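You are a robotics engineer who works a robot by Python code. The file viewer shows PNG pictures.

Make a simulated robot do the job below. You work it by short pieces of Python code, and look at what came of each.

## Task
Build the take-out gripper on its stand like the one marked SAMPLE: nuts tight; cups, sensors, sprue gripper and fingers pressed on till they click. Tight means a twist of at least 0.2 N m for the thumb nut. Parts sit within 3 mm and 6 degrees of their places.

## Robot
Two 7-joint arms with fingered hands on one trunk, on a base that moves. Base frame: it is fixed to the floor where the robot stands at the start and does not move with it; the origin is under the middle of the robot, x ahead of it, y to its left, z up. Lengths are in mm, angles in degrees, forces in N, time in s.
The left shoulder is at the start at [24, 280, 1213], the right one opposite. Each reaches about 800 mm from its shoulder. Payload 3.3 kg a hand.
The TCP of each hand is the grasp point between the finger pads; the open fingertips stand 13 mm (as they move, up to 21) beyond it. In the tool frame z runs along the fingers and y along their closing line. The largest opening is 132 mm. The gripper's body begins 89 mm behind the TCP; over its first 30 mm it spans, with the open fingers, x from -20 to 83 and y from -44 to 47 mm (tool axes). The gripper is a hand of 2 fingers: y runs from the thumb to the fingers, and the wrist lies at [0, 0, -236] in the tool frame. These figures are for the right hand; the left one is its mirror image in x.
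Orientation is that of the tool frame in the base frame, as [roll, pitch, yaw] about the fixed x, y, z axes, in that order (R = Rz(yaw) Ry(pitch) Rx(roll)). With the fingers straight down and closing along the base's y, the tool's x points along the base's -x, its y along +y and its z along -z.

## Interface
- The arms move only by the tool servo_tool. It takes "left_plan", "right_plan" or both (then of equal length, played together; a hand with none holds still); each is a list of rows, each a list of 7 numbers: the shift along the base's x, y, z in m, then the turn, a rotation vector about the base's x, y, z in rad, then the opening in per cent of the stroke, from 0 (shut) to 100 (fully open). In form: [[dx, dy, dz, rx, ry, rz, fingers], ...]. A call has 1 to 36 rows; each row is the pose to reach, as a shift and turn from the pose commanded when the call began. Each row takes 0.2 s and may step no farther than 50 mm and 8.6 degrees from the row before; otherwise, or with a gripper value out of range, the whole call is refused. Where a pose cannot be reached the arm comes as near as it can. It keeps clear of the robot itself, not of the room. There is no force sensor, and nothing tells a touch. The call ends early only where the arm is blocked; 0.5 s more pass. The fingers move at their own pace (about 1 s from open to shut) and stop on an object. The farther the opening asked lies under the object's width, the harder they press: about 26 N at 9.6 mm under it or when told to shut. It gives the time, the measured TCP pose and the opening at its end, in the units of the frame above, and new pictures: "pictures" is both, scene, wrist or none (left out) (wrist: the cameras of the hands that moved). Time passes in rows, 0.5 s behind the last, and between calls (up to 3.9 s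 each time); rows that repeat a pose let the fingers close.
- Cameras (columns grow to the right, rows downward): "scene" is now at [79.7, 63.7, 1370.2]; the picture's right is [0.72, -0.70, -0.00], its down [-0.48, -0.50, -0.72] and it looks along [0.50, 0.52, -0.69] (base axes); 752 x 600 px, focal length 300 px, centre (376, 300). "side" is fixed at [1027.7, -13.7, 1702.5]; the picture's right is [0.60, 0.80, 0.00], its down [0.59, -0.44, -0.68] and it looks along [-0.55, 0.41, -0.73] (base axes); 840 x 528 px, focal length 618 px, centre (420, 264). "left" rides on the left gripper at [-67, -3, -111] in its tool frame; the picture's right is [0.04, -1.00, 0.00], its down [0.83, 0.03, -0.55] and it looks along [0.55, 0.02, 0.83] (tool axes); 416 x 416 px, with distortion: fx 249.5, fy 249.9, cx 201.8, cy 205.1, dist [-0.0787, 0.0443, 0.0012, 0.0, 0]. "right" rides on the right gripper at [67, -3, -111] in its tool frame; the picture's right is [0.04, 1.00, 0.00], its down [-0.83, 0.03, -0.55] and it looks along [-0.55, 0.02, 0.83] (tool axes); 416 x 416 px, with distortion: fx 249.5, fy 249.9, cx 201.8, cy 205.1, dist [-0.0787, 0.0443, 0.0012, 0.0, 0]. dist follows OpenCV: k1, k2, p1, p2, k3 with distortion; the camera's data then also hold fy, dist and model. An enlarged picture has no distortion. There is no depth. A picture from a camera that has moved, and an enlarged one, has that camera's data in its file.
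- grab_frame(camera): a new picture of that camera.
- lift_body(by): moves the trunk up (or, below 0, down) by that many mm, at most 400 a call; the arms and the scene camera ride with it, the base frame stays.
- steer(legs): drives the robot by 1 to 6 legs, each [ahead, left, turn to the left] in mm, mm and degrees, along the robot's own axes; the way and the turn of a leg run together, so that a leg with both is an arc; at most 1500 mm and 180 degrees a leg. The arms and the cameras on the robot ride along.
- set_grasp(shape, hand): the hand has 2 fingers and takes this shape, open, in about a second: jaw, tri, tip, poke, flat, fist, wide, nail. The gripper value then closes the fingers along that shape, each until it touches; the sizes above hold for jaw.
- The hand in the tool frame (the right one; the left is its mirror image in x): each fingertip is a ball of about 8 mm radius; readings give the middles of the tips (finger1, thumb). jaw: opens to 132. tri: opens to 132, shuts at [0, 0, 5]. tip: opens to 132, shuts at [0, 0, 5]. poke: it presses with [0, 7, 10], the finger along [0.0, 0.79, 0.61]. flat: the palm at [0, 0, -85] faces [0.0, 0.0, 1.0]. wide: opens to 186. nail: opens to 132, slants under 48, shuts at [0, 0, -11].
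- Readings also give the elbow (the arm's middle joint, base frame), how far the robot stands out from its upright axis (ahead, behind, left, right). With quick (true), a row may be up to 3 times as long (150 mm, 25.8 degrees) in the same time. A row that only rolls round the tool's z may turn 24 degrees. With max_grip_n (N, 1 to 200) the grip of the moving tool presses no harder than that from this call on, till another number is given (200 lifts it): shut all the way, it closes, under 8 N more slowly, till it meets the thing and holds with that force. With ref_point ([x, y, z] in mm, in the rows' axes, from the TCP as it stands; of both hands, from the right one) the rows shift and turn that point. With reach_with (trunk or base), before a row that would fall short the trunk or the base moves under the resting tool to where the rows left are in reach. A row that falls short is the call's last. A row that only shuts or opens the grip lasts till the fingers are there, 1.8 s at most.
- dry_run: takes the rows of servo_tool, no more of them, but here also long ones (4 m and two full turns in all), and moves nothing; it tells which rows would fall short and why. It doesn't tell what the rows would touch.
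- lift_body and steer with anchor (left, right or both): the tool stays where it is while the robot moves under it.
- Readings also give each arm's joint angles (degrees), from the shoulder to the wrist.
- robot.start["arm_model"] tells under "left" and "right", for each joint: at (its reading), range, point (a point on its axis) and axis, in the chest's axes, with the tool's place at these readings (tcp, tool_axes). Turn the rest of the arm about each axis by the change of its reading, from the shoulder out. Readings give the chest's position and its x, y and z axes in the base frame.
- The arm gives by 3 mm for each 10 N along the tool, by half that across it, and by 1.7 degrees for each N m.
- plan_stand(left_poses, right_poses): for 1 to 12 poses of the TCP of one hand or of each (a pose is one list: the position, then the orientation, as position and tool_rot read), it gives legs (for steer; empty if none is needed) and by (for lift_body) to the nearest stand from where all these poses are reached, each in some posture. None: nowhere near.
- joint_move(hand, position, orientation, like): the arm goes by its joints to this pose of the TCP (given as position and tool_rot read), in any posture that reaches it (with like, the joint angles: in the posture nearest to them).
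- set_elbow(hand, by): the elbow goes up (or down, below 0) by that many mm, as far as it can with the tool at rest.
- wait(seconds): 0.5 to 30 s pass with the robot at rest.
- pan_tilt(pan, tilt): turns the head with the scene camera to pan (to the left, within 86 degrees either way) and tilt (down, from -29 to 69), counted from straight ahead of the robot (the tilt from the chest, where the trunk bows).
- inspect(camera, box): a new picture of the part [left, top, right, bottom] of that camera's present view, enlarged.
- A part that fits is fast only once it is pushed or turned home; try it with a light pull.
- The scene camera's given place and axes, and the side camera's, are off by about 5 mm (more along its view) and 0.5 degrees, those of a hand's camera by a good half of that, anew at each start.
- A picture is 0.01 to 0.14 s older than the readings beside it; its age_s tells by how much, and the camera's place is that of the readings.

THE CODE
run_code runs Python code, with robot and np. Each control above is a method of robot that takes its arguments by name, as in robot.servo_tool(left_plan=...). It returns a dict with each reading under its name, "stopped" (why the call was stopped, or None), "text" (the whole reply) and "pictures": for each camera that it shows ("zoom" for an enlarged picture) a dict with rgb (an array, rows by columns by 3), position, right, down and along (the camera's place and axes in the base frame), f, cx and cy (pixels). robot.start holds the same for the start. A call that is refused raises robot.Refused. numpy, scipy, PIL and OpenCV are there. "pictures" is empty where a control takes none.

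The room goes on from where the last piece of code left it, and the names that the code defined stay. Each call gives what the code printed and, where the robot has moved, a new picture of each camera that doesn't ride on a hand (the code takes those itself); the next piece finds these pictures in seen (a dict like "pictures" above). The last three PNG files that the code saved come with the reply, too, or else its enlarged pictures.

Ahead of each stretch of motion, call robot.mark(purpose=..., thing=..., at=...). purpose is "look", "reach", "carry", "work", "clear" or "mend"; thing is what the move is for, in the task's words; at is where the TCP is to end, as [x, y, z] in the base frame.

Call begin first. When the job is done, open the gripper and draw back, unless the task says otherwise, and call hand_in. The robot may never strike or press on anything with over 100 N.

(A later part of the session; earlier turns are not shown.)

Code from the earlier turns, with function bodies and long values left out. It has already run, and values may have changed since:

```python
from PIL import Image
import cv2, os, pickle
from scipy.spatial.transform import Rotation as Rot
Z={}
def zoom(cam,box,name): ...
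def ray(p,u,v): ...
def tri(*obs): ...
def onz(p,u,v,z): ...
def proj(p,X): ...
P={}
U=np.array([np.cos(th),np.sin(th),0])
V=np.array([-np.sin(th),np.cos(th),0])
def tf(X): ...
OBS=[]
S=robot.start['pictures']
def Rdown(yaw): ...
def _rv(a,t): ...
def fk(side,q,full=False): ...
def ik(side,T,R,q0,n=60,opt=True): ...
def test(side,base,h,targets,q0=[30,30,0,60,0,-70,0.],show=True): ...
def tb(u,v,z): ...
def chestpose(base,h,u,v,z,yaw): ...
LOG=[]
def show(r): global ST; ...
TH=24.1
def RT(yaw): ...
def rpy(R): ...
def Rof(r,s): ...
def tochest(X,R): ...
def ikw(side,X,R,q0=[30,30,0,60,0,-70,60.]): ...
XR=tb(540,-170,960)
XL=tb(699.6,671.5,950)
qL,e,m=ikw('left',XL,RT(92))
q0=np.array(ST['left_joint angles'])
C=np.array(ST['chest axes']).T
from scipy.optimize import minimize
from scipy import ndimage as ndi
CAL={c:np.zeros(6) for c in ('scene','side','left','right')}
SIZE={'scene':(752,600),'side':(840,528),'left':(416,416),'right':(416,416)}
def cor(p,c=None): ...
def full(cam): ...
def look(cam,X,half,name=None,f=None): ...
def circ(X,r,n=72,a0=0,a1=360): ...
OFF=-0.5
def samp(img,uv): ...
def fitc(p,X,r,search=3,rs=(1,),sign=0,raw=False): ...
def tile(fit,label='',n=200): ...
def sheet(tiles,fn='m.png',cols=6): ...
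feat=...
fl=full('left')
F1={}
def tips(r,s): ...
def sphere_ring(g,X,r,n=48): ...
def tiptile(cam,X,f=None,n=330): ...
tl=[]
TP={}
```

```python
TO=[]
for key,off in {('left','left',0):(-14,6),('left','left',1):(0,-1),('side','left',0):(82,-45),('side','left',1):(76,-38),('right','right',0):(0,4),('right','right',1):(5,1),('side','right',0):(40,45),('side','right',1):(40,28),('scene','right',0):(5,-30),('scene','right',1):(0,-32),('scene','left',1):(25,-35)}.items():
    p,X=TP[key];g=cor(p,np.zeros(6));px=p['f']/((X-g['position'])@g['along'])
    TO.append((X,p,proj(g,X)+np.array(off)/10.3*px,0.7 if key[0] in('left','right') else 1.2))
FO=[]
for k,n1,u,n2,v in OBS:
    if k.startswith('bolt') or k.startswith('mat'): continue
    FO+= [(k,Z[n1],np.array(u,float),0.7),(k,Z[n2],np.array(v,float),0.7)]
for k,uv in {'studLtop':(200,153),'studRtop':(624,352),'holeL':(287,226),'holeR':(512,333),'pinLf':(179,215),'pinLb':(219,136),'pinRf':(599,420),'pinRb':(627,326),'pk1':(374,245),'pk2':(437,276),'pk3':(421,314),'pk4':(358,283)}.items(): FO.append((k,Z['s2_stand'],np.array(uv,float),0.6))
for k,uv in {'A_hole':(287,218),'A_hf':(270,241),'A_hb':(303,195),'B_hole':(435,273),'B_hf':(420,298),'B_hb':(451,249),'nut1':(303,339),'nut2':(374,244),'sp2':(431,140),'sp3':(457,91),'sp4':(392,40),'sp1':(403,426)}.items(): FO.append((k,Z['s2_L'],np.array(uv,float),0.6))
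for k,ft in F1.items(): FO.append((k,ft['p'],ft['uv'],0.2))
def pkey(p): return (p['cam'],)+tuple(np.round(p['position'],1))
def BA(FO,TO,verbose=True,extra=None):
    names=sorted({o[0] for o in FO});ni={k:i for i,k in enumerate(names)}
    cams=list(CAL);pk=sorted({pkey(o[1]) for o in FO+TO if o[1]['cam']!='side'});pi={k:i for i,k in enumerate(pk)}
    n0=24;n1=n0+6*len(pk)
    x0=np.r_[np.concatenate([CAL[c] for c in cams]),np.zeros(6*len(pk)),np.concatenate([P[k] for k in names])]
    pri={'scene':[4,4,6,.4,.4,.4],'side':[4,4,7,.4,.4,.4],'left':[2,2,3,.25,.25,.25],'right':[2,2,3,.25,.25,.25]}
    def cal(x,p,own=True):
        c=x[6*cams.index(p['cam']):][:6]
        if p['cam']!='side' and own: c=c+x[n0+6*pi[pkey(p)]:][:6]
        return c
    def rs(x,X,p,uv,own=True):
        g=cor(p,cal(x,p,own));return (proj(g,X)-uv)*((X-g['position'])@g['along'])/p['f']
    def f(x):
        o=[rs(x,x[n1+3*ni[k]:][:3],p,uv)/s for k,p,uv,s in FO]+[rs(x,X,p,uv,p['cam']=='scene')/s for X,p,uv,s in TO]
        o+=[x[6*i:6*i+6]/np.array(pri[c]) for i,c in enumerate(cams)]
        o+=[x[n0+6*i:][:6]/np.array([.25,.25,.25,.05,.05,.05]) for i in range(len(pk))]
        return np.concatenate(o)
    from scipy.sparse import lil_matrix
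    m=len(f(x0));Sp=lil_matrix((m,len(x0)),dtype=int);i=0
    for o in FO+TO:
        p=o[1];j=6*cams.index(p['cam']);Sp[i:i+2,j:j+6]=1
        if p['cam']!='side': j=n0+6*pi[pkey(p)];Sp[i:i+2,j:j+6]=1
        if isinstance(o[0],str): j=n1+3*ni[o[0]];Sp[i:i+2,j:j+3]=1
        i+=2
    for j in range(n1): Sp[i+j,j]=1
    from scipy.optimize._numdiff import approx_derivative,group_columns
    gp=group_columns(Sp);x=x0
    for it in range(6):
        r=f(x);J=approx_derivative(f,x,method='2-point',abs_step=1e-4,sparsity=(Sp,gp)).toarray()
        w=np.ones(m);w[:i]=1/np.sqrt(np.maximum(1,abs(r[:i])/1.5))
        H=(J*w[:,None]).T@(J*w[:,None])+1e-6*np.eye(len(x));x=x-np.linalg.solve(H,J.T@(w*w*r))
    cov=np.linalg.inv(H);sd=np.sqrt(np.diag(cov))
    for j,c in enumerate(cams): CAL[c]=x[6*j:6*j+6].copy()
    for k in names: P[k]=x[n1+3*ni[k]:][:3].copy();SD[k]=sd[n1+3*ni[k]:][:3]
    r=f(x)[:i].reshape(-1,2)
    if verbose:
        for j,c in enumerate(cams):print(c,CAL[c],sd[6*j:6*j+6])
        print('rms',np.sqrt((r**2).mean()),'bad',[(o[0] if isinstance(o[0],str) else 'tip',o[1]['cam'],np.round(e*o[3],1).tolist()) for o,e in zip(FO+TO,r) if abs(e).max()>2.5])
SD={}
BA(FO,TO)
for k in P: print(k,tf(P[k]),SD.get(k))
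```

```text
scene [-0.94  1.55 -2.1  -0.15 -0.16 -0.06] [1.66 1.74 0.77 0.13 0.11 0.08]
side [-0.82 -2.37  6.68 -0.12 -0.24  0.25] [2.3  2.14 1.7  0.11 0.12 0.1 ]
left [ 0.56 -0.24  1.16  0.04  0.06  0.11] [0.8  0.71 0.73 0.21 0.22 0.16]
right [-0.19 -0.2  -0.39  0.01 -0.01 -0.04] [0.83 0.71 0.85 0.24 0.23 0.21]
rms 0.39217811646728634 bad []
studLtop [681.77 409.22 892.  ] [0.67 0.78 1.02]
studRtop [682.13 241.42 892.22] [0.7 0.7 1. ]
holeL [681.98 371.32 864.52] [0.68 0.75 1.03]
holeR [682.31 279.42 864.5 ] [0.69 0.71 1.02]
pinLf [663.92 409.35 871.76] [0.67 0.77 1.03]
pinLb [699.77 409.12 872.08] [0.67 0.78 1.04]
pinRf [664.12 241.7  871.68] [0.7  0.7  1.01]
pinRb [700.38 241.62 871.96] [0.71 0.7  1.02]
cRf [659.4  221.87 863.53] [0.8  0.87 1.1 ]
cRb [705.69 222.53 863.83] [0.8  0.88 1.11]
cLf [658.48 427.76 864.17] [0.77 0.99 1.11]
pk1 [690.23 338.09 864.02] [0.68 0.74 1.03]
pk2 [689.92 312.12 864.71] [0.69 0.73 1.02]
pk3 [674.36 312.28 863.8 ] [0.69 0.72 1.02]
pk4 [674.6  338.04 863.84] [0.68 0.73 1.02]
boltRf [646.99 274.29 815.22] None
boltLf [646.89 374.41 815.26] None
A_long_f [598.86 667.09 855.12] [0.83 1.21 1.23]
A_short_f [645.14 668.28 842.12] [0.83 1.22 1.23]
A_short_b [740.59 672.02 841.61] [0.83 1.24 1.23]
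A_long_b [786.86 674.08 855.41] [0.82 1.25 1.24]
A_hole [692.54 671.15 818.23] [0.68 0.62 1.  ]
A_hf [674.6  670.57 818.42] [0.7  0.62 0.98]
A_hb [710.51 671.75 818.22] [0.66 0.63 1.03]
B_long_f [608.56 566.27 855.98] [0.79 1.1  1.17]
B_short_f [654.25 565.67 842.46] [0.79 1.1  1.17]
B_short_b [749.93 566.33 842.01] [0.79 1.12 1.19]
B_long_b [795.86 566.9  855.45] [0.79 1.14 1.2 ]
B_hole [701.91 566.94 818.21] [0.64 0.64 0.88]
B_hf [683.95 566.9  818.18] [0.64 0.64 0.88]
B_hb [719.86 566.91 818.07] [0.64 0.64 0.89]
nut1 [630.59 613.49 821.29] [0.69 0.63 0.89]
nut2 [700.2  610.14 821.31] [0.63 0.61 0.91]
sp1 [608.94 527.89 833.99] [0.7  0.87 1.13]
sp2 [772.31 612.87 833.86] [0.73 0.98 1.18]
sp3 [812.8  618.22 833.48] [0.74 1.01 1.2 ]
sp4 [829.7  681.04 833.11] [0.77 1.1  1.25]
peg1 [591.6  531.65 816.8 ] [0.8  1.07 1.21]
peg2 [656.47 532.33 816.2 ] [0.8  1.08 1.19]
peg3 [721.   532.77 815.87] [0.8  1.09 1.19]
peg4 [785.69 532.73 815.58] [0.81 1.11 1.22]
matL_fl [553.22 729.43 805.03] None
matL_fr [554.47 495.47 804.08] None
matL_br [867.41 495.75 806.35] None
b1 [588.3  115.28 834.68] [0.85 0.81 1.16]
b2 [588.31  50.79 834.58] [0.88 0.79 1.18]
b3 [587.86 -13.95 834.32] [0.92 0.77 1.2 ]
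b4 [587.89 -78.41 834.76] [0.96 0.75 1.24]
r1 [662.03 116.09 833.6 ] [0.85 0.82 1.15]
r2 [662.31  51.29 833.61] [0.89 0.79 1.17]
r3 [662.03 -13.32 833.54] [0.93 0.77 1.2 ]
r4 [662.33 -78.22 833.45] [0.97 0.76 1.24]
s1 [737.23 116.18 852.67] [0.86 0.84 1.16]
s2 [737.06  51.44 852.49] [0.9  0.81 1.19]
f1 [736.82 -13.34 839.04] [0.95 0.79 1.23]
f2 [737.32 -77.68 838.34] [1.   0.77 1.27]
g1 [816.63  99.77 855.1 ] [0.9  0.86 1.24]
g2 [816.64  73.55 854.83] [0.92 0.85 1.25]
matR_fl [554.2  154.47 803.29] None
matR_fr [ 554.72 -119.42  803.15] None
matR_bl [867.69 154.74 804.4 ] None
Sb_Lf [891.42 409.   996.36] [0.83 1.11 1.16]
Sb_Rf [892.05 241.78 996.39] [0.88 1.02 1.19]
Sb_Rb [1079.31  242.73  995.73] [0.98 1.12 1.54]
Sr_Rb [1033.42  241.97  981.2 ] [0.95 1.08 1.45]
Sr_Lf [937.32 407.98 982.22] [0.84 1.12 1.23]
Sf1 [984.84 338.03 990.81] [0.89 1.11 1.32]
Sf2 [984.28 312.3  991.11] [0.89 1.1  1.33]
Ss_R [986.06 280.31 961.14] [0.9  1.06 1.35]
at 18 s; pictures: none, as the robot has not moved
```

```python
def plane(p,C,e1,e2,half,n=440,grid=5,label=''):
    g=cor(p);s=np.linspace(-half,half,n);a,b=np.meshgrid(s,-s)
    uv=proj(g,(C+a[...,None]*e1+b[...,None]*e2).reshape(-1,3)).reshape(n,n,2)+OFF
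    im=cv2.remap(p['rgb'],uv[...,0].astype('f4'),uv[...,1].astype('f4'),cv2.INTER_CUBIC)
    if grid:
        ov=im.copy()
        for k in range(-int(half//grid),int(half//grid)+1):
            i=int(round((k*grid+half)/(2*half)*(n-1)));col=(255,0,0) if k==0 else (0,255,255)
            cv2.line(ov,(i,0),(i,n),col,1);cv2.line(ov,(0,i),(n,i),col,1)
        im=cv2.addWeighted(ov,.35,im,.65,0)
    cv2.putText(im,label,(2,12),0,0.45,(255,0,255),1);return im
EZ=np.array([0,0,1.])
def ortho(p,C,half,**k): return plane(p,C,-V,U,half,**k)   # up = +u, right = -v
def elev(p,C,half,**k):
    d=C-cor(p)['position'];d[2]=0;d/=np.linalg.norm(d);return plane(p,C,np.cross(d,EZ),EZ,half,**k)
fs=full('side');fc=full('scene');fl=full('left')
X=P['B_hole']-10*V
tl=[ortho(look('left',P['A_hole'],30,f=fl),P['A_hole'],25,label='bar A top'),
    plane(look('side',X,25,f=fs),X,U,EZ,25,label='bar B side'),
    ortho(look('left',P['nut2'],25,f=fl),P['nut2'],25,label='nut2 top'),
    elev(look('side',P['nut2'],25,f=fs),P['nut2'],25,label='nut2 elev'),
    elev(look('side',P['studRtop']-14*EZ,25,f=fs),P['studRtop']-14*EZ,25,label='stud elev'),
    elev(Z['sc_L'],P['nut2'],25,label='nut2 elev scene')]
sheet(tl,cols=3)
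```

```text
at 18 s; pictures: m.png
```

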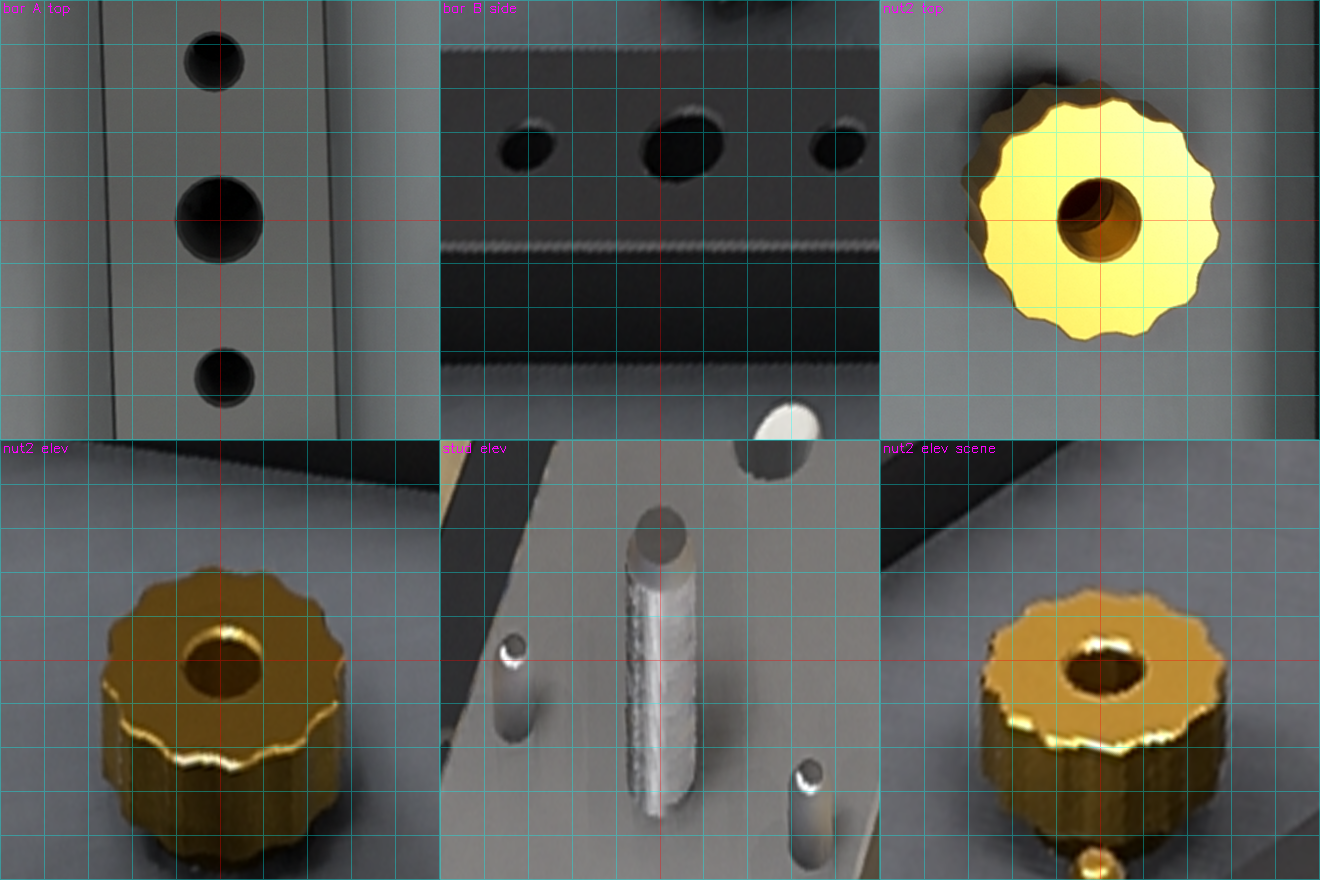

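```python
from scipy.spatial.transform import Slerp
GAP={'left':132.,'right':132.}
def pose(s): return np.array(ST[s+'_position']),Rof(ST,s)
def yawof(s):
    y=Rof(ST,s)[:,1];return (np.degrees(np.arctan2(y[1],y[0]))-TH+180)%360-180
def brief(r,s):
    global ST
    ST=r;LOG.append({k:v for k,v in r.items() if k!='pictures'})
    R=Rof(r,s)
    print('t',r['time'],'stop',r['stopped'],s,tf(np.array(r[s+'_position'])),'yaw %.1f'%yawof(s),'tilt',np.round(np.degrees([R[:,2]@U,R[:,2]@V]),1),'gap',r[s+'_finger_gap'],'tips',r[s+'_fingertips'],'q',np.round(r[s+'_joint angles']).astype(int))
def send(s,rows,**k):
    rows=[[float(x) for x in row] for row in rows]
    r=robot.servo_tool(**{s+'_plan':rows},**k);brief(r,s);GAP[s]=rows[-1][6]*1.32
    if r['stopped']:print(r['text'])
    return r
def plan(s,wps,vmax=36,wmax=8.0,vend=6,vstart=12,blend=14,R1=None):
    # wps: list of (u,v,z,dyaw,gap); dyaw = turn about the vertical from the present pose; None keeps the value
    X0,R0=pose(s);pts=[np.r_[tf(X0),0,GAP[s]]]
    for w in wps: pts.append(np.array([a if a is not None else b for a,b in zip(w,pts[-1])],float))
    pts=np.array(pts);wt=np.array([1,1,1,vmax/wmax,0.5])
    def seg(a,b): return max(np.linalg.norm((b-a)[:3]),abs(b-a)[3]*wt[3],abs(b-a)[4]*wt[4],1e-3)
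    dense=[pts[0]]
    for i in range(1,len(pts)-1):
        a,b,c=pts[i-1:i+2];l1,l2=seg(a,b),seg(b,c);d=min(blend,l1/2,l2/2)
        p0=b+(a-b)*d/l1;p2=b+(c-b)*d/l2
        for t in np.linspace(0,1,7):dense.append((1-t)**2*p0+2*t*(1-t)*b+t*t*p2)
    dense.append(pts[-1]);dense=np.array(dense)
    S_=np.r_[0,np.cumsum([seg(a,b) for a,b in zip(dense[:-1],dense[1:])])];L=S_[-1]
    ss=np.linspace(0,L,400);acc=11.
    v=np.minimum(vmax,np.minimum(np.sqrt(vstart**2*.3+2*acc*ss),np.sqrt(vend**2*.3+2*acc*.6*(L-ss))))
    tt=np.r_[0,np.cumsum(np.diff(ss)/((v[1:]+v[:-1])/2))];n=max(1,int(np.ceil(tt[-1])))
    sk=np.interp(np.linspace(0,tt[-1],n+1)[1:],tt,ss);rows=[]
    for x in sk:
        q=np.array([np.interp(x,S_,dense[:,j]) for j in range(5)])
        Rr=Rot.from_rotvec([0,0,np.radians(q[3])])
        if R1 is not None: Rr=Rot.from_rotvec(R1*x/L)*Rr
        rows.append(np.r_[(tb(*q[:3])-X0)/1000,Rr.as_rotvec(),np.clip(q[4]/1.32,0,100)])
    return rows
def go(s,wps,grip=None,dry=False,**k):
    rows=plan(s,wps,**k)
    if dry:
        print(len(rows),robot.dry_run(**{s+'_plan':[list(map(float,r)) for r in rows]})['text']);return rows
    return send(s,rows,**({'max_grip_n':grip} if grip else {}))
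A=tf(P['A_hole']);d=tf(P['A_hb'])-tf(P['A_hf']);d2=tf(P['A_long_b'])-tf(P['A_long_f']);print(np.degrees(np.arctan2(d[1],d[0])),np.degrees(np.arctan2(d2[1],d2[0])))
go('left',[(A[0],A[1],848,0,40)])
```

```text
1.880277902409149 2.127449502637946
t 19.7 stop None left [693.22 671.25 849.7 ] yaw 92.0 tilt [-0.1 -0. ] gap 50.2 tips [[-1.1, 30.1, 6.3], [0.4, -38.1, 4.4]] q [  4   4  49  83  10 -88  53]
at 20 s; pictures: scene, side
```

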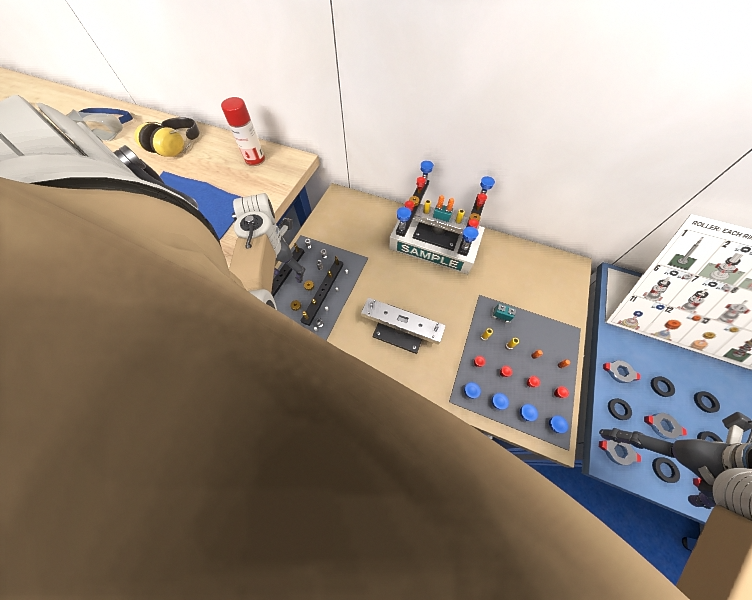

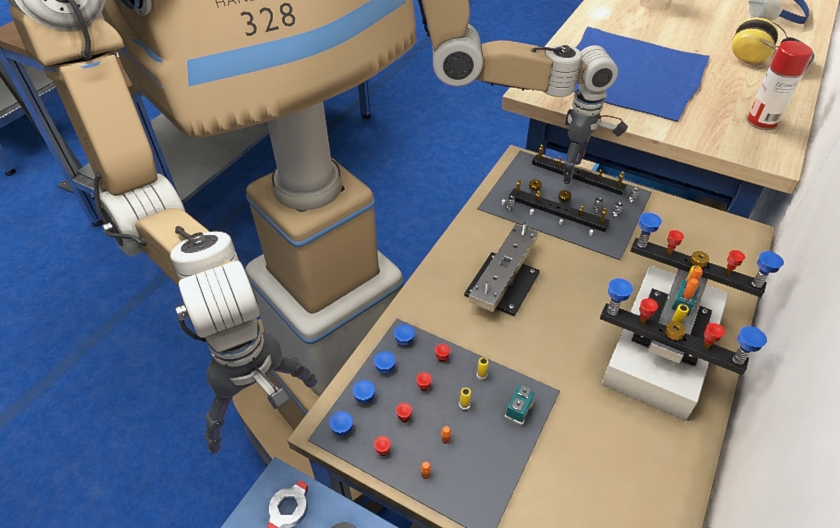

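```python
print(ST['text'])
a=zoom('side',[490,100,680,240],'t1');b=zoom('left',[0,0,416,416],'t2');c=zoom('scene',[240,210,380,340],'t3')
```

```text
time: 19.7
left_position: [358.7, 895.8, 849.7]
left_tool_rot: [-180.0, -0.1, -153.9]
left_finger_gap: 50.2
left_shape: jaw
left_fingertips: [[-1.1, 30.1, 6.3], [0.4, -38.1, 4.4]]
left_joint angles: [3.7, 3.7, 49.3, 82.7, 9.7, -87.7, 52.7]
left_elbow: [208.9, 672.4, 1125.7]
right_position: [561.5, 66.4, 960.7]
right_tool_rot: [-179.9, 0.0, 4.2]
right_finger_gap: 132.0
right_shape: jaw
right_fingertips: [[-0.1, 73.6, 4.5], [-0.2, -75.0, 5.1]]
right_joint angles: [10.7, 5.1, -2.0, 99.3, 16.1, -110.4, 75.9]
right_elbow: [301.2, 51.1, 1133.2]
left joints allow a turn about the tool's z of: [360.0, -250.0]
trunk travel left (down, up): [-694.0, 67.0]
robot x, y, heading: [176.7, 351.5, 4.5]
stands out: [456.0, 306.0, 594.0, 396.0]
chest position: [178.6, 350.5, 1412.3]
chest axes: [[0.9972, 0.0746, -0.0029], [-0.0746, 0.9972, -0.0006], [0.0029, 0.0008, 1.0]]
head pan, tilt: [42.0, 62.0]
at 20 s; pictures: 079_zoom.png, 080_zoom.png, 081_zoom.png
```

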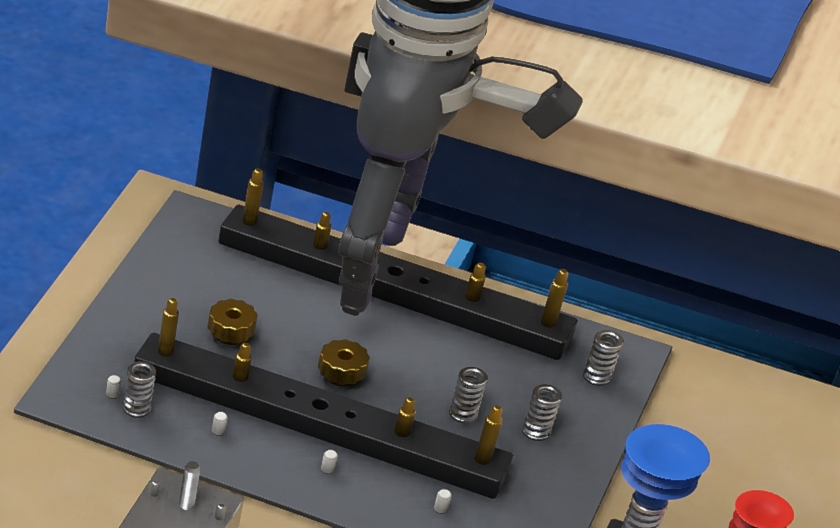

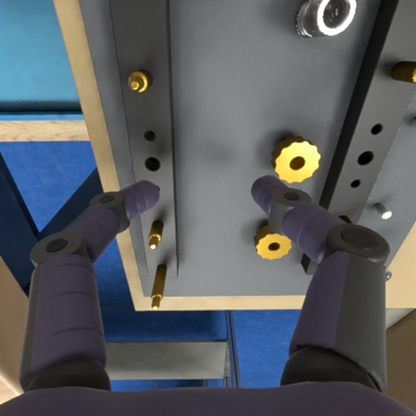

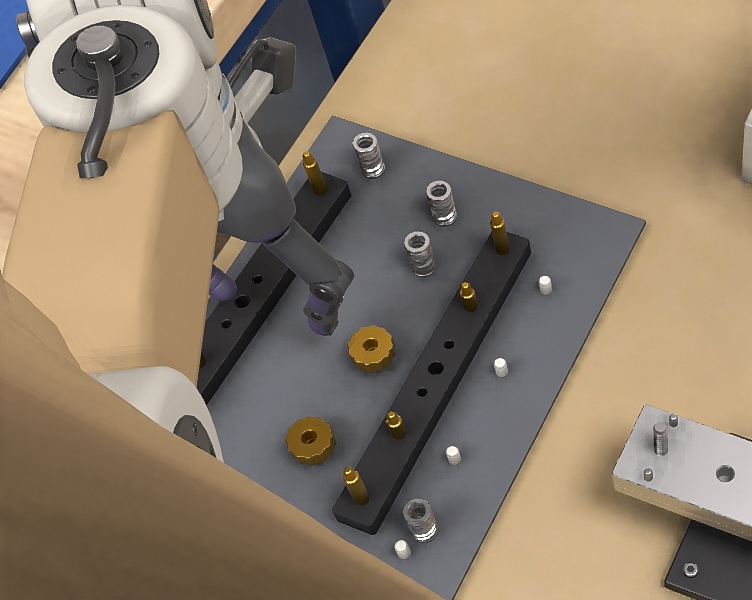

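```python
r=robot.grab_frame(camera='left');print(r.keys(),r['text'])
fl=full('left');fs=full('side');fc=full('scene')
tl=[]
for k,uv in {'A_hole':(152,164),'A_hb':(149,135)}.items():
    print(k,tf(onz(cor(Z['t2']),*uv,818.2)))
Xh=onz(cor(Z['t2']),152,164,818.2);Xb=onz(cor(Z['t2']),149,135,818.2)
for k,X,r_,cams in [('A2_hole',Xh,4.95,('left','side','scene')),('A2_hb',Xb,3.35,('left','side','scene')),('A2_hf',2*Xh-Xb,3.35,('scene',)),('nut2',P['nut2'],4.77,('left','side','scene')),('nut1',P['nut1'],4.77,('left','side','scene')),('B_hole',P['B_hole'],4.95,('left','side','scene'))]:
    for c in cams:
        p=look(c,X,15,f={'left':fl,'side':fs,'scene':fc}[c]);ft=fitc(p,X,r_,search=2,sign=-1);tl.append(tile(ft,k+' '+c));print(k,c,tf(ft['X']),round(ft['r'],2))
        F1[k,c]=ft
for X in tips(ST,'left'): tl.append(tiptile('left',X,fl,200)[0])
sheet(tl)
```

```text
dict_keys(['stopped', 'text', 'taken', 'pictures']) taken
A_hole [698.32 700.21 818.2 ]
A_hb [716.79 699.76 818.2 ]
A2_hole left [697.99 699.94 818.2 ] 5.04
A2_hole side [699.47 699.37 818.2 ] 4.38
A2_hole scene [698.81 699.84 818.2 ] 4.45
A2_hb left [716.11 699.34 818.2 ] 3.46
A2_hb side [717.49 698.83 818.2 ] 2.74
A2_hb scene [716.92 699.14 818.2 ] 2.87
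A2_hf scene [680.98 700.38 818.2 ] 2.91
nut2 left [699.4  609.4  821.31] 4.86
nut2 side [700.72 609.14 821.31] 4.18
nut2 scene [700.12 609.46 821.31] 4.44
nut1 left [629.23 612.68 821.29] 4.85
nut1 side [631.25 612.44 821.29] 4.16
nut1 scene [630.62 612.93 821.29] 4.37
B_hole left [701.12 565.96 818.21] 5.0
B_hole side [702.48 566.12 818.21] 4.41
B_hole scene [701.92 566.37 818.21] 4.6
at 20 s; pictures: m.png
```

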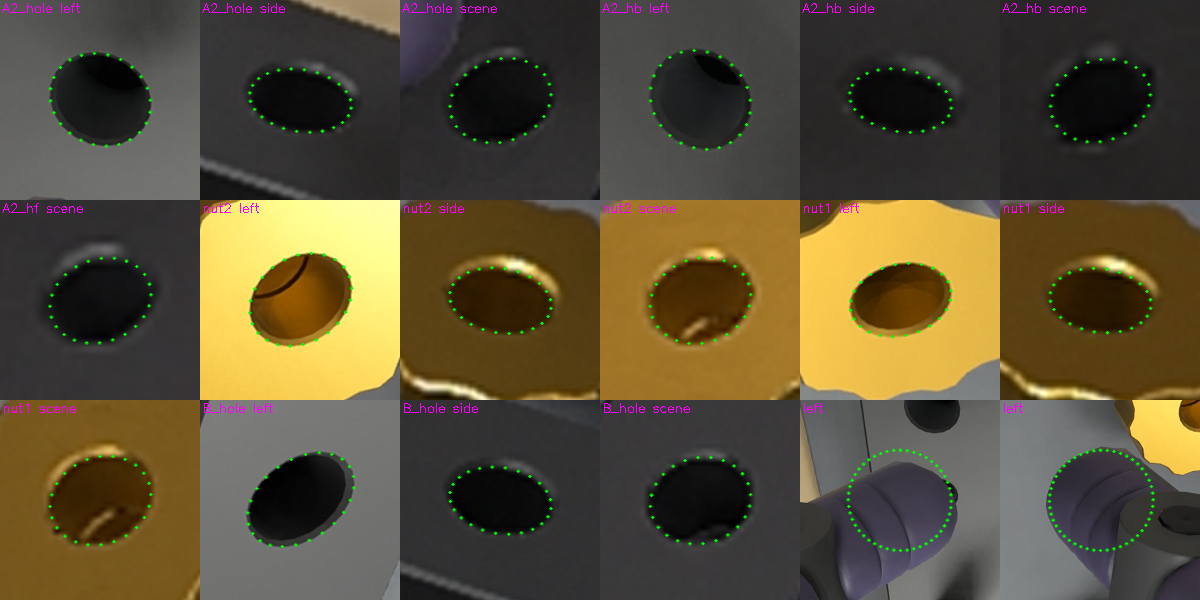

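```python
def intool(p,uv,s,axis=0,val=0,st=None):
    st=st or ST;o,d=ray(cor(p),*uv);R=Rof(st,s);o=R.T@(o-np.array(st[s+'_position']));d=R.T@d
    return o+d*(val-o[axis])/d[axis]
for nm,uv in [('PIP f',(56,246)),('DIP f',(106,199)),('PIP t',(362,239)),('DIP t',(290,196)),('outer f',(30,257)),('outer t',(389,245))]:
    print(nm,intool(Z['t2'],uv,'left',0,-11))
for nm,uv in [('PIP f',(30,254)),('DIP f',(48,207)),('PIP t',(366,241)),('DIP t',(352,195))]:
    print('open',nm,intool(Z['l1'],uv,'left',0,-11,LOG[-2]))
# bench edge: corner seen by the side camera and by the hand camera
zoom('side',[480,70,600,150],'t4')
X,e=tri((cor(Z['l1']),121,307),(cor(Z['t1']),109,7));print(tf(X),e)
for z in (890,900,910): print(z,tf(onz(cor(Z['l1']),20,0,z)),tf(onz(cor(Z['l1']),70,150,z)),tf(onz(cor(Z['t1']),109,7,z)),tf(onz(cor(Z['t1']),840,172,z)),tf(onz(cor(Z['s2_L']),50,185,z)),tf(onz(cor(Z['s2_L']),215,0,z)))
```

```text
PIP f [-11.    48.32 -47.88]
DIP f [-11.    40.76 -17.33]
PIP t [-11.   -56.64 -49.37]
DIP t [-11.   -41.45 -20.48]
outer f [-11.    54.56 -52.88]
outer t [-11.   -63.49 -52.62]
open PIP f [-11.    56.09 -51.7 ]
open DIP f [-11.    65.78 -22.11]
open PIP t [-11.   -58.14 -50.41]
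open DIP t [-11.   -68.62 -21.01]
[472.36 782.12 873.07] [8.39, 8.39]
890 [788.39 767.17 890.  ] [703.73 766.11 890.  ] [474.65 770.7  890.  ] [910.32 815.8  890.  ] [620.44 771.23 890.  ] [773.51 773.82 890.  ]
900 [787.14 761.42 900.  ] [707.44 760.41 900.  ] [480.26 755.9  900.  ] [910.55 800.44 900.  ] [617.09 764.07 900.  ] [767.91 766.62 900.  ]
910 [785.89 755.66 910.  ] [711.15 754.72 910.  ] [485.87 741.1  910.  ] [910.78 785.08 910.  ] [613.74 756.9  910.  ] [762.32 759.42 910.  ]
at 20 s; pictures: 104_zoom.png
```

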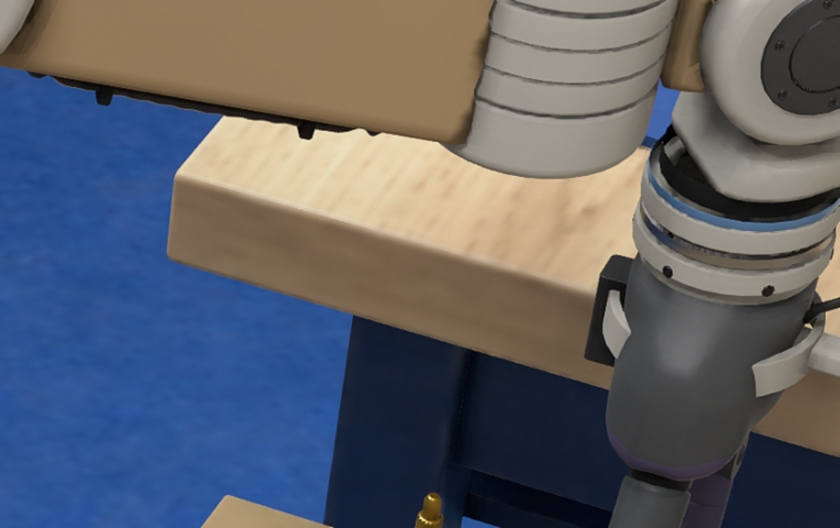

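```python
X,e=tri((cor(Z['l1']),121,307),(cor(Z['t4']),168,259));print(tf(X),e)
X2,e=tri((cor(Z['l1']),112,335),(cor(Z['t4']),177,175));print(tf(X2),e)
print(tf(onz(cor(Z['l1']),22,0,X[2])),tf(onz(cor(Z['t1']),840,172,X2[2])))
```

```text
[471.1  780.46 863.13] [0.04, 0.04]
[470.98 780.43 899.67] [1.54, 1.54]
[791.75 781.38 863.13] [910.54 800.94 899.67]
at 20 s; pictures: none, as the robot has not moved
```

```python
robot.mark(purpose='reach',thing='cross bar',at=list(tb(698.6,699.9,820)))
go('left',[(698.6,699.9,845,-4,36),(698.6,699.9,828,-4,36)])
zoom('left',[60,60,356,356],'t2');zoom('side',[530,110,650,210],'t1');
```

```text
t 21.0 stop None left [700.63 699.81 826.9 ] yaw 88.0 tilt [ 0.1 -0. ] gap 37.5 tips [[0.0, 25.8, 5.0], [-0.1, -27.0, 4.6]] q [  7   8  54  72   6 -82  47]
at 21 s; pictures: scene, side, 106_zoom.png, 107_zoom.png
```

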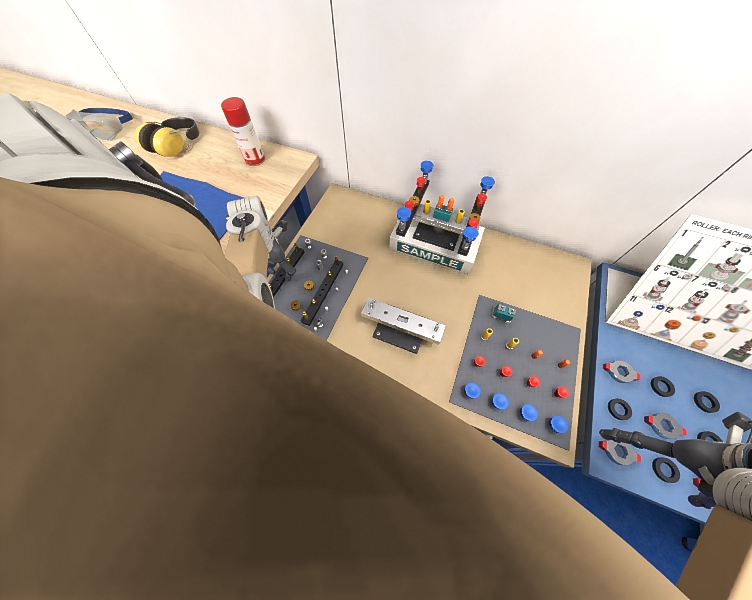

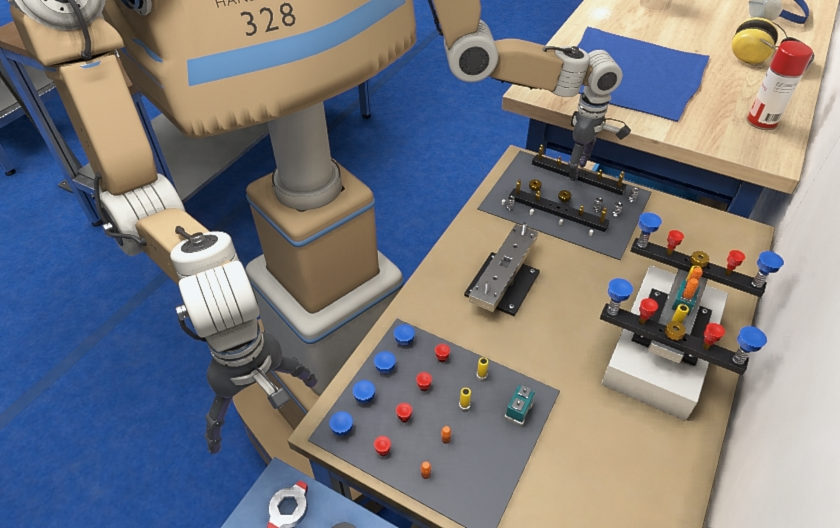

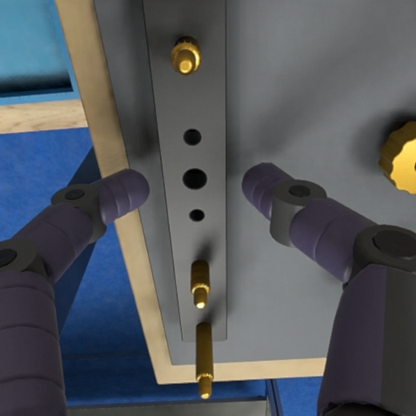

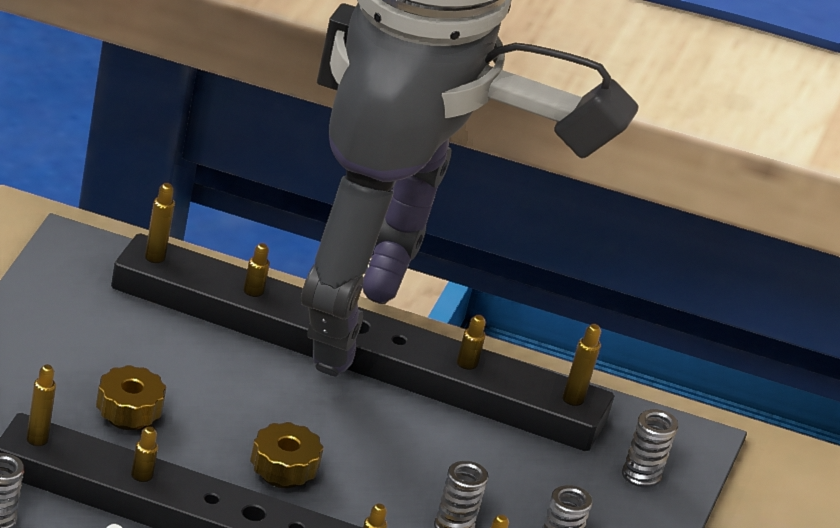

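```python
def totool(X,s): return Rof(ST,s).T@(X-np.array(ST[s+'_position']))
fl=full('left');tl=[];print(fl['position'],totool(fl['position'],'left'))
for k,X,r_ in [('A2_hole',tb(698.6,699.9,818.2),4.95),('A2_hb',tb(716.6,699.3,818.2),3.35),('A2_hf',tb(680.6,700.5,818.2),3.35)]:
    p=look('left',X,12,f=fl);ft=fitc(p,X,r_,search=2.5,sign=-1);tl.append(tile(ft,k));print(k,tf(ft['X']),round(ft['r'],2),totool(ft['X'],'left'))
for X in tips(ST,'left'): tl.append(tiptile('left',X,fl,200)[0])
sheet(tl)
print(ST['chest position'],ST['chest axes'])
```

```text
[416.5 947.1 938. ] [ -66.64   -3.02 -110.98]
A2_hole [700.4  700.81 818.2 ] 4.96 [0.27 0.98 8.7 ]
A2_hb [718.22 700.2  818.2 ] 3.39 [-17.55   1.     8.73]
A2_hf [682.59 701.42 818.2 ] 3.4 [18.1   0.97  8.67]
[178.6, 350.7, 1412.3] [[0.9972, 0.0746, -0.003], [-0.0746, 0.9972, -0.0008], [0.0029, 0.001, 1.0]]
at 21 s; pictures: m.png
```

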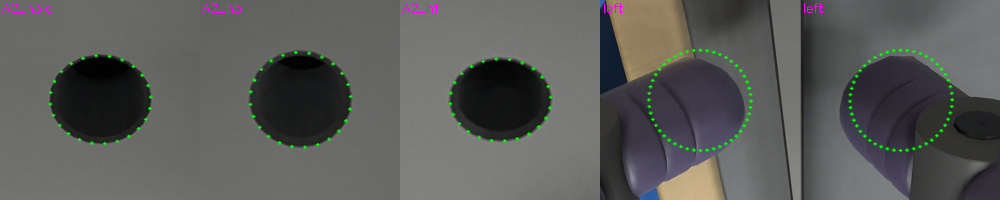

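```python
CMD={'left':[tb(698.68,699.72,827.0),RT(88)],'right':[XR.copy(),RT(-110)]}
def pose(s): return CMD[s][0].copy(),CMD[s][1].copy()
def send(s,rows,**k):
    rows=[[float(x) for x in row] for row in rows]
    r=robot.servo_tool(**{s+'_plan':rows},**k);brief(r,s);GAP[s]=rows[-1][6]*1.32
    CMD[s]=[CMD[s][0]+1000*np.array(rows[-1][:3]),Rot.from_rotvec(rows[-1][3:6]).as_matrix()@CMD[s][1]]
    LOG[-1]['cmd']={a:[CMD[a][0].copy(),CMD[a][1].copy()] for a in CMD}
    print('   cmd',tf(CMD[s][0]),'meas-cmd',tf(np.array(r[s+'_position'])-CMD[s][0]),'rot',tf(np.degrees(Rot.from_matrix(Rof(r,s)@CMD[s][1].T).as_rotvec())))
    if r['stopped']:print(r['text'])
    return r
def hold(rows,gap,n=1):
    last=rows[-1] if rows else np.zeros(7)
    return list(rows)+[np.r_[last[:6],gap/1.32] for _ in range(n)]
def chain(s,*parts):
    # parts: ('go',wps,kw) or ('grip',gap,n); planned one after the other in one call
    X0,R0=pose(s);g0=GAP[s];rows=[]
    try:
        for pt in parts:
            if pt[0]=='grip':
                rows=hold(rows,pt[1],pt[2] if len(pt)>2 else 1)
            else:
                Xc,Rc=pose(s)
                for r in plan(s,pt[1],**(pt[2] if len(pt)>2 else {})):
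                    Rr=Rot.from_rotvec(r[3:6]).as_matrix()@Rc@R0.T
                    rows.append(np.r_[(Xc+1000*r[:3]-X0)/1000,Rot.from_matrix(Rr).as_rotvec(),r[6]])
            CMD[s]=[X0+1000*rows[-1][:3],Rot.from_rotvec(rows[-1][3:6]).as_matrix()@R0];GAP[s]=rows[-1][6]*1.32
    finally:
        CMD[s]=[X0,R0];GAP[s]=g0
    return rows
rows=chain('left',('go',[(698.7,701.0,819.0,0,36)]),('grip',0,2))
send('left',rows)
zoom('left',[100,60,316,276],'t2');
```

```text
t 23.7 stop None left [697.59 701.61 819.7 ] yaw 88.0 tilt [0.1 0.1] gap 22.6 tips [[0.2, 17.9, 4.2], [-0.7, -17.9, 3.6]] q [  7   8  55  69   6 -80  47]
   cmd [698.7 701.  819. ] meas-cmd [-1.11  0.61  0.7 ] rot [ 0.1 -0.1  0. ]
at 24 s; pictures: scene, side, 116_zoom.png
```

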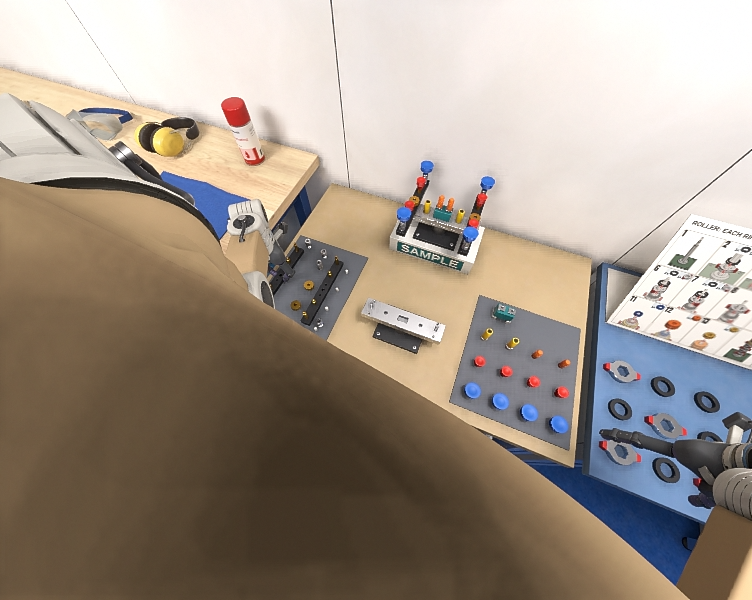

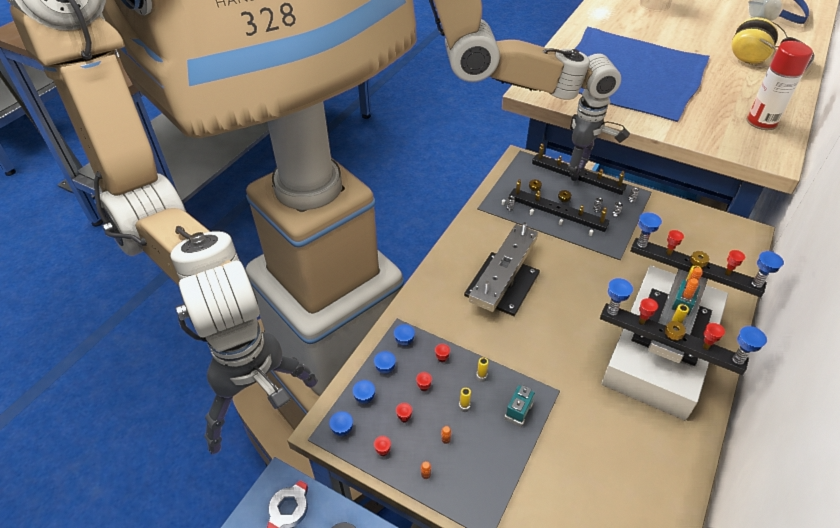

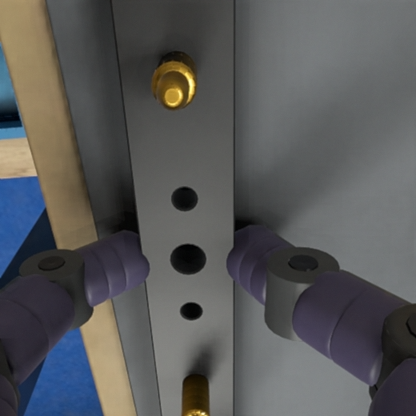

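```python
robot.mark(purpose='carry',thing='cross bar',at=list(tb(682,241.4,880)))
go('left',[(698.7,701.0,850,0,0)],vmax=20)
zoom('left',[100,60,316,276],'t2');zoom('side',[510,110,650,210],'t1');
```

```text
t 24.8 stop None left [698.81 701.39 850.1 ] yaw 88.0 tilt [ 0.1 -0. ] gap 22.4 tips [[0.2, 17.9, 4.2], [-0.7, -17.9, 3.6]] q [  6   7  54  78   6 -87  47]
   cmd [698.7 701.  850. ] meas-cmd [0.11 0.39 0.1 ] rot [-0.  -0.1  0. ]
at 25 s; pictures: scene, side, 119_zoom.png, 120_zoom.png
```

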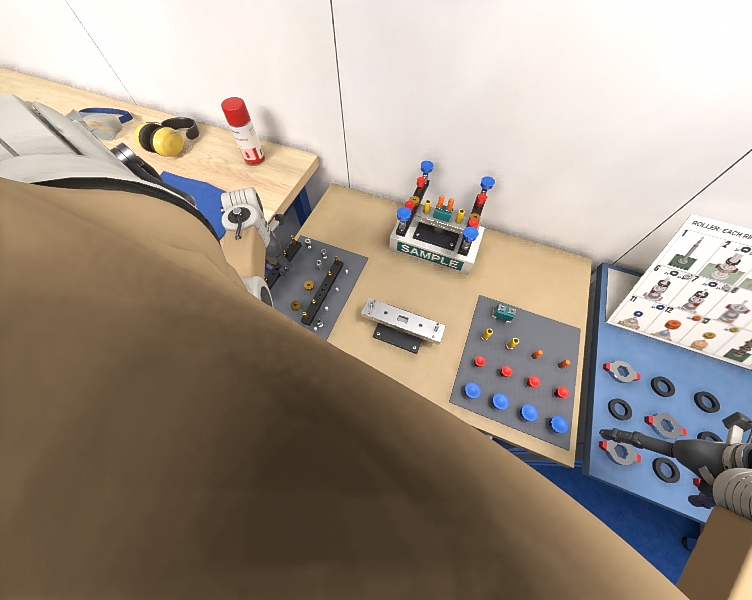

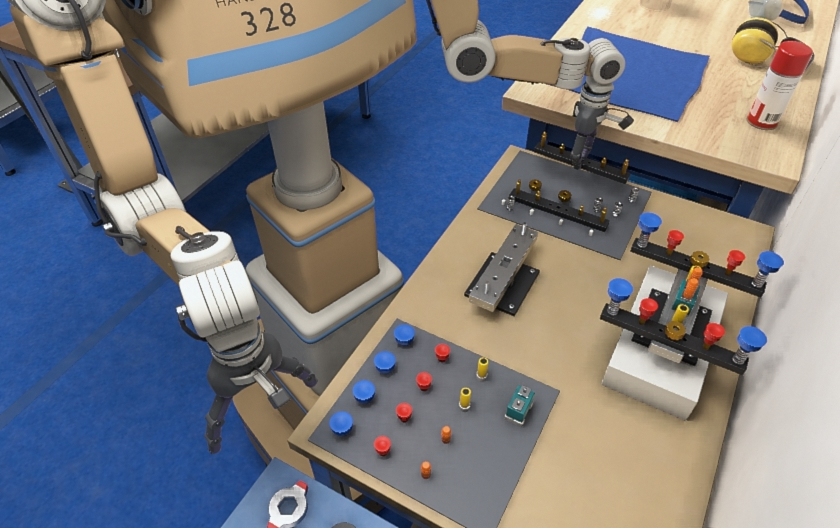

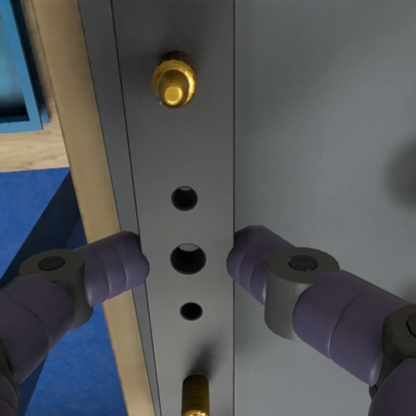

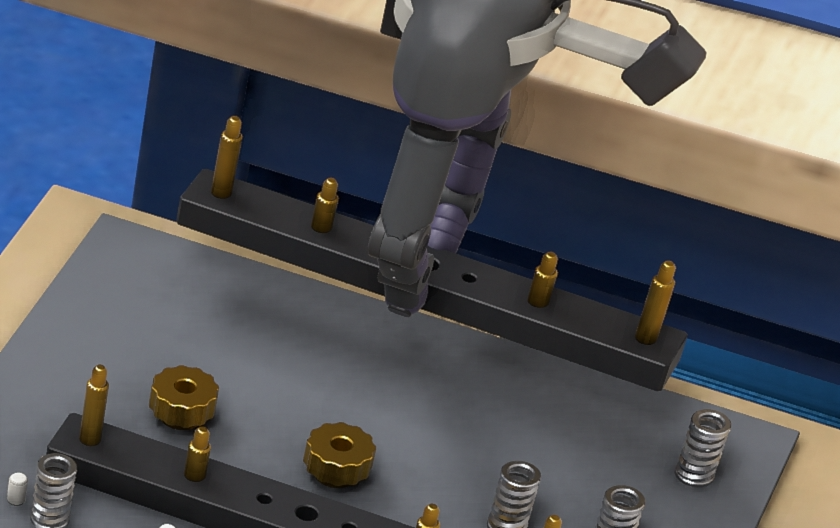

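```python
go('left',[(698,690,900,0,0),(690,560,930,1,0),(682,400,930,2.1,0),(682,272,918,2.1,0)],blend=40)
zoom('left',[60,30,400,370],'t2');
```

```text
t 29.1 stop None left [683.08 272.42 919.4 ] yaw 90.1 tilt [-0.1 -0. ] gap 22.4 tips [[0.2, 17.9, 4.2], [-0.7, -17.9, 3.6]] q [  10   -3  -25   91   10 -101  125]
   cmd [682. 272. 918.] meas-cmd [1.08 0.42 1.4 ] rot [-0.   0.1  0. ]
at 29 s; pictures: scene, side, 123_zoom.png
```

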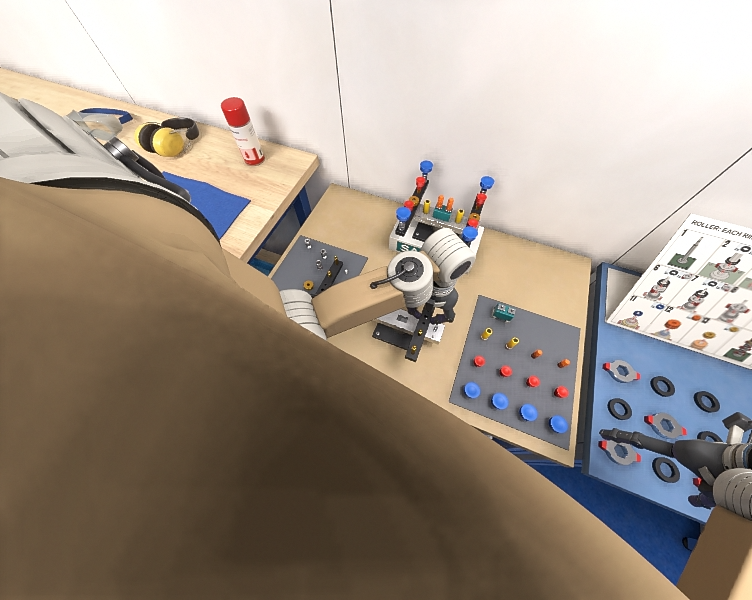

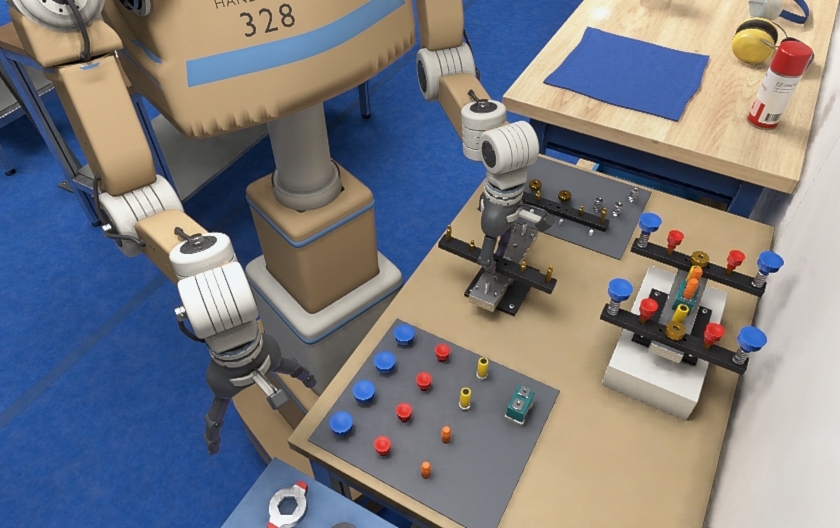

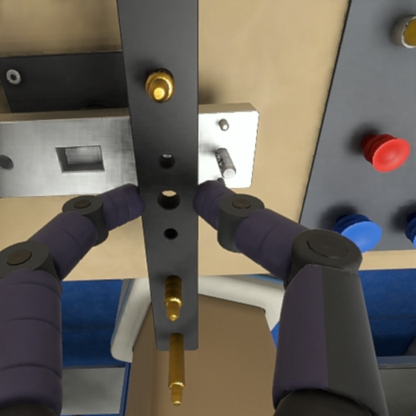

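```python
def tool2w(x,s): return np.array(ST[s+'_position'])+Rof(ST,s)@np.array(x,float)
fl=full('left');fs=full('side');fc=full('scene');FF={'left':fl,'side':fs,'scene':fc};tl=[];M={}
def meas(k,cam,X,r_,sign=0,search=2,half=None,**kw):
    p=look(cam,X,half or r_+8,f=FF[cam]);ft=fitc(p,X,r_,search=search,sign=sign,**kw);tl.append(tile(ft,k+' '+cam));M[k,cam]=ft
    print(k,cam,tf(ft['X']),'r',round(ft['r'],2),'d',tf(ft['X']-X)[:2],'tool',totool(ft['X'],HAND),'sc %.1f'%ft['score']);return ft
HAND='left'
for k,x,r_ in [('h0',(0,0,1.5),4.95),('hb',(-18,0,1.5),3.35),('hf',(18,0,1.5),3.35)]:
    meas(k,'left',tool2w(x,'left'),r_,search=2.5)
meas('studRtop','left',P['studRtop'],3);meas('pinRb','left',P['pinRb'],1.4);meas('holeL','left',P['holeL'],5.5)
meas('studRtop','side',P['studRtop'],3);meas('studRtop','scene',P['studRtop'],3)
for k,x in [('Lb',(-94,0,1.5-37.2)),('Lf',(94,0,1.5-37.2))]:
    for c in ('side','scene'):
        X=tool2w(x,'left');tl.append(elev(look(c,X,12,f=FF[c]),X,10,n=200,grid=2,label=k+c))
sheet(tl)
```

```text
h0 left [682.67 271.71 917.9 ] r 5.01 d [-0.41 -0.71] tool [ 0.41 -0.71  1.5 ] sc 8.3
hb left [701.03 271.37 917.87] r 3.08 d [-0.05 -1.08] tool [-17.95  -1.08   1.5 ] sc 6.3
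hf left [664.41 271.76 917.93] r 3.46 d [-0.67 -0.63] tool [18.67 -0.63  1.5 ] sc 7.8
studRtop left [681.88 241.29 892.22] r 2.91 d [-0.25 -0.13] tool [  1.21 -31.13  27.19] sc 9.3
pinRb left [699.17 241.04 871.96] r 1.56 d [-1.21 -0.58] tool [-16.11 -31.41  47.41] sc 12.1
holeL left [681.36 370.67 864.52] r 5.24 d [-0.62 -0.65] tool [ 1.45 98.25 54.88] sc 7.0
studRtop side [682.15 241.64 892.22] r 2.88 d [0.02 0.22] tool [  0.94 -30.78  27.19] sc 7.9
studRtop scene [682.6  241.28 892.22] r 3.06 d [ 0.47 -0.14] tool [  0.48 -31.14  27.19] sc 8.6
at 29 s; pictures: m.png
```

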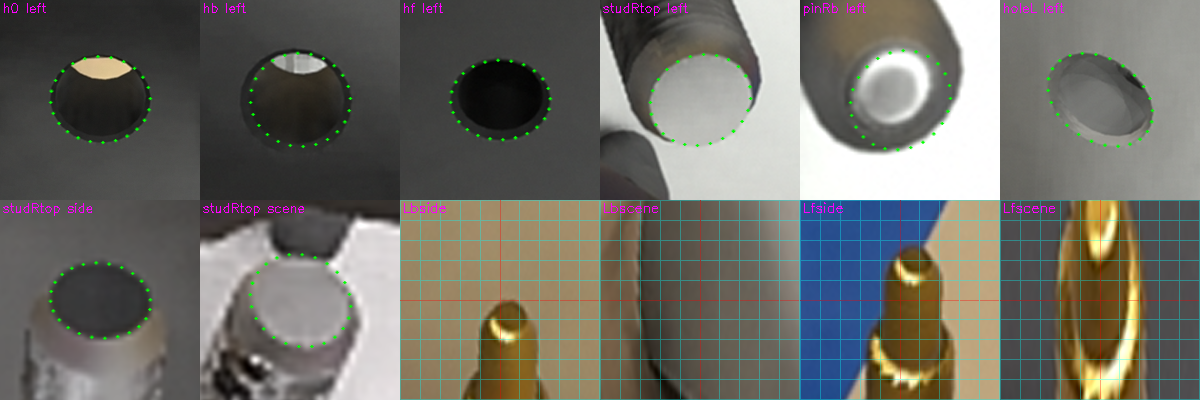

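```python
go('left',[(680.9,241.6,914,0,0),(680.9,241.6,899,0,0)],vmax=14,blend=4,vend=3)
zoom('left',[100,60,316,276],'t2');look('side',tb(682,241,890),60,'t1');
```

```text
t 30.6 stop None left [680.87 241.53 900.1 ] yaw 90.1 tilt [-0.1 -0. ] gap 22.4 tips [[0.2, 17.9, 4.2], [-0.7, -17.9, 3.6]] q [ 13  -6 -28  82  11 -96 127]
   cmd [680.9 241.6 899. ] meas-cmd [-0.03 -0.07  1.1 ] rot [-0.   0.1  0. ]
at 31 s; pictures: scene, side, 141_zoom.png, 143_zoom.png
```

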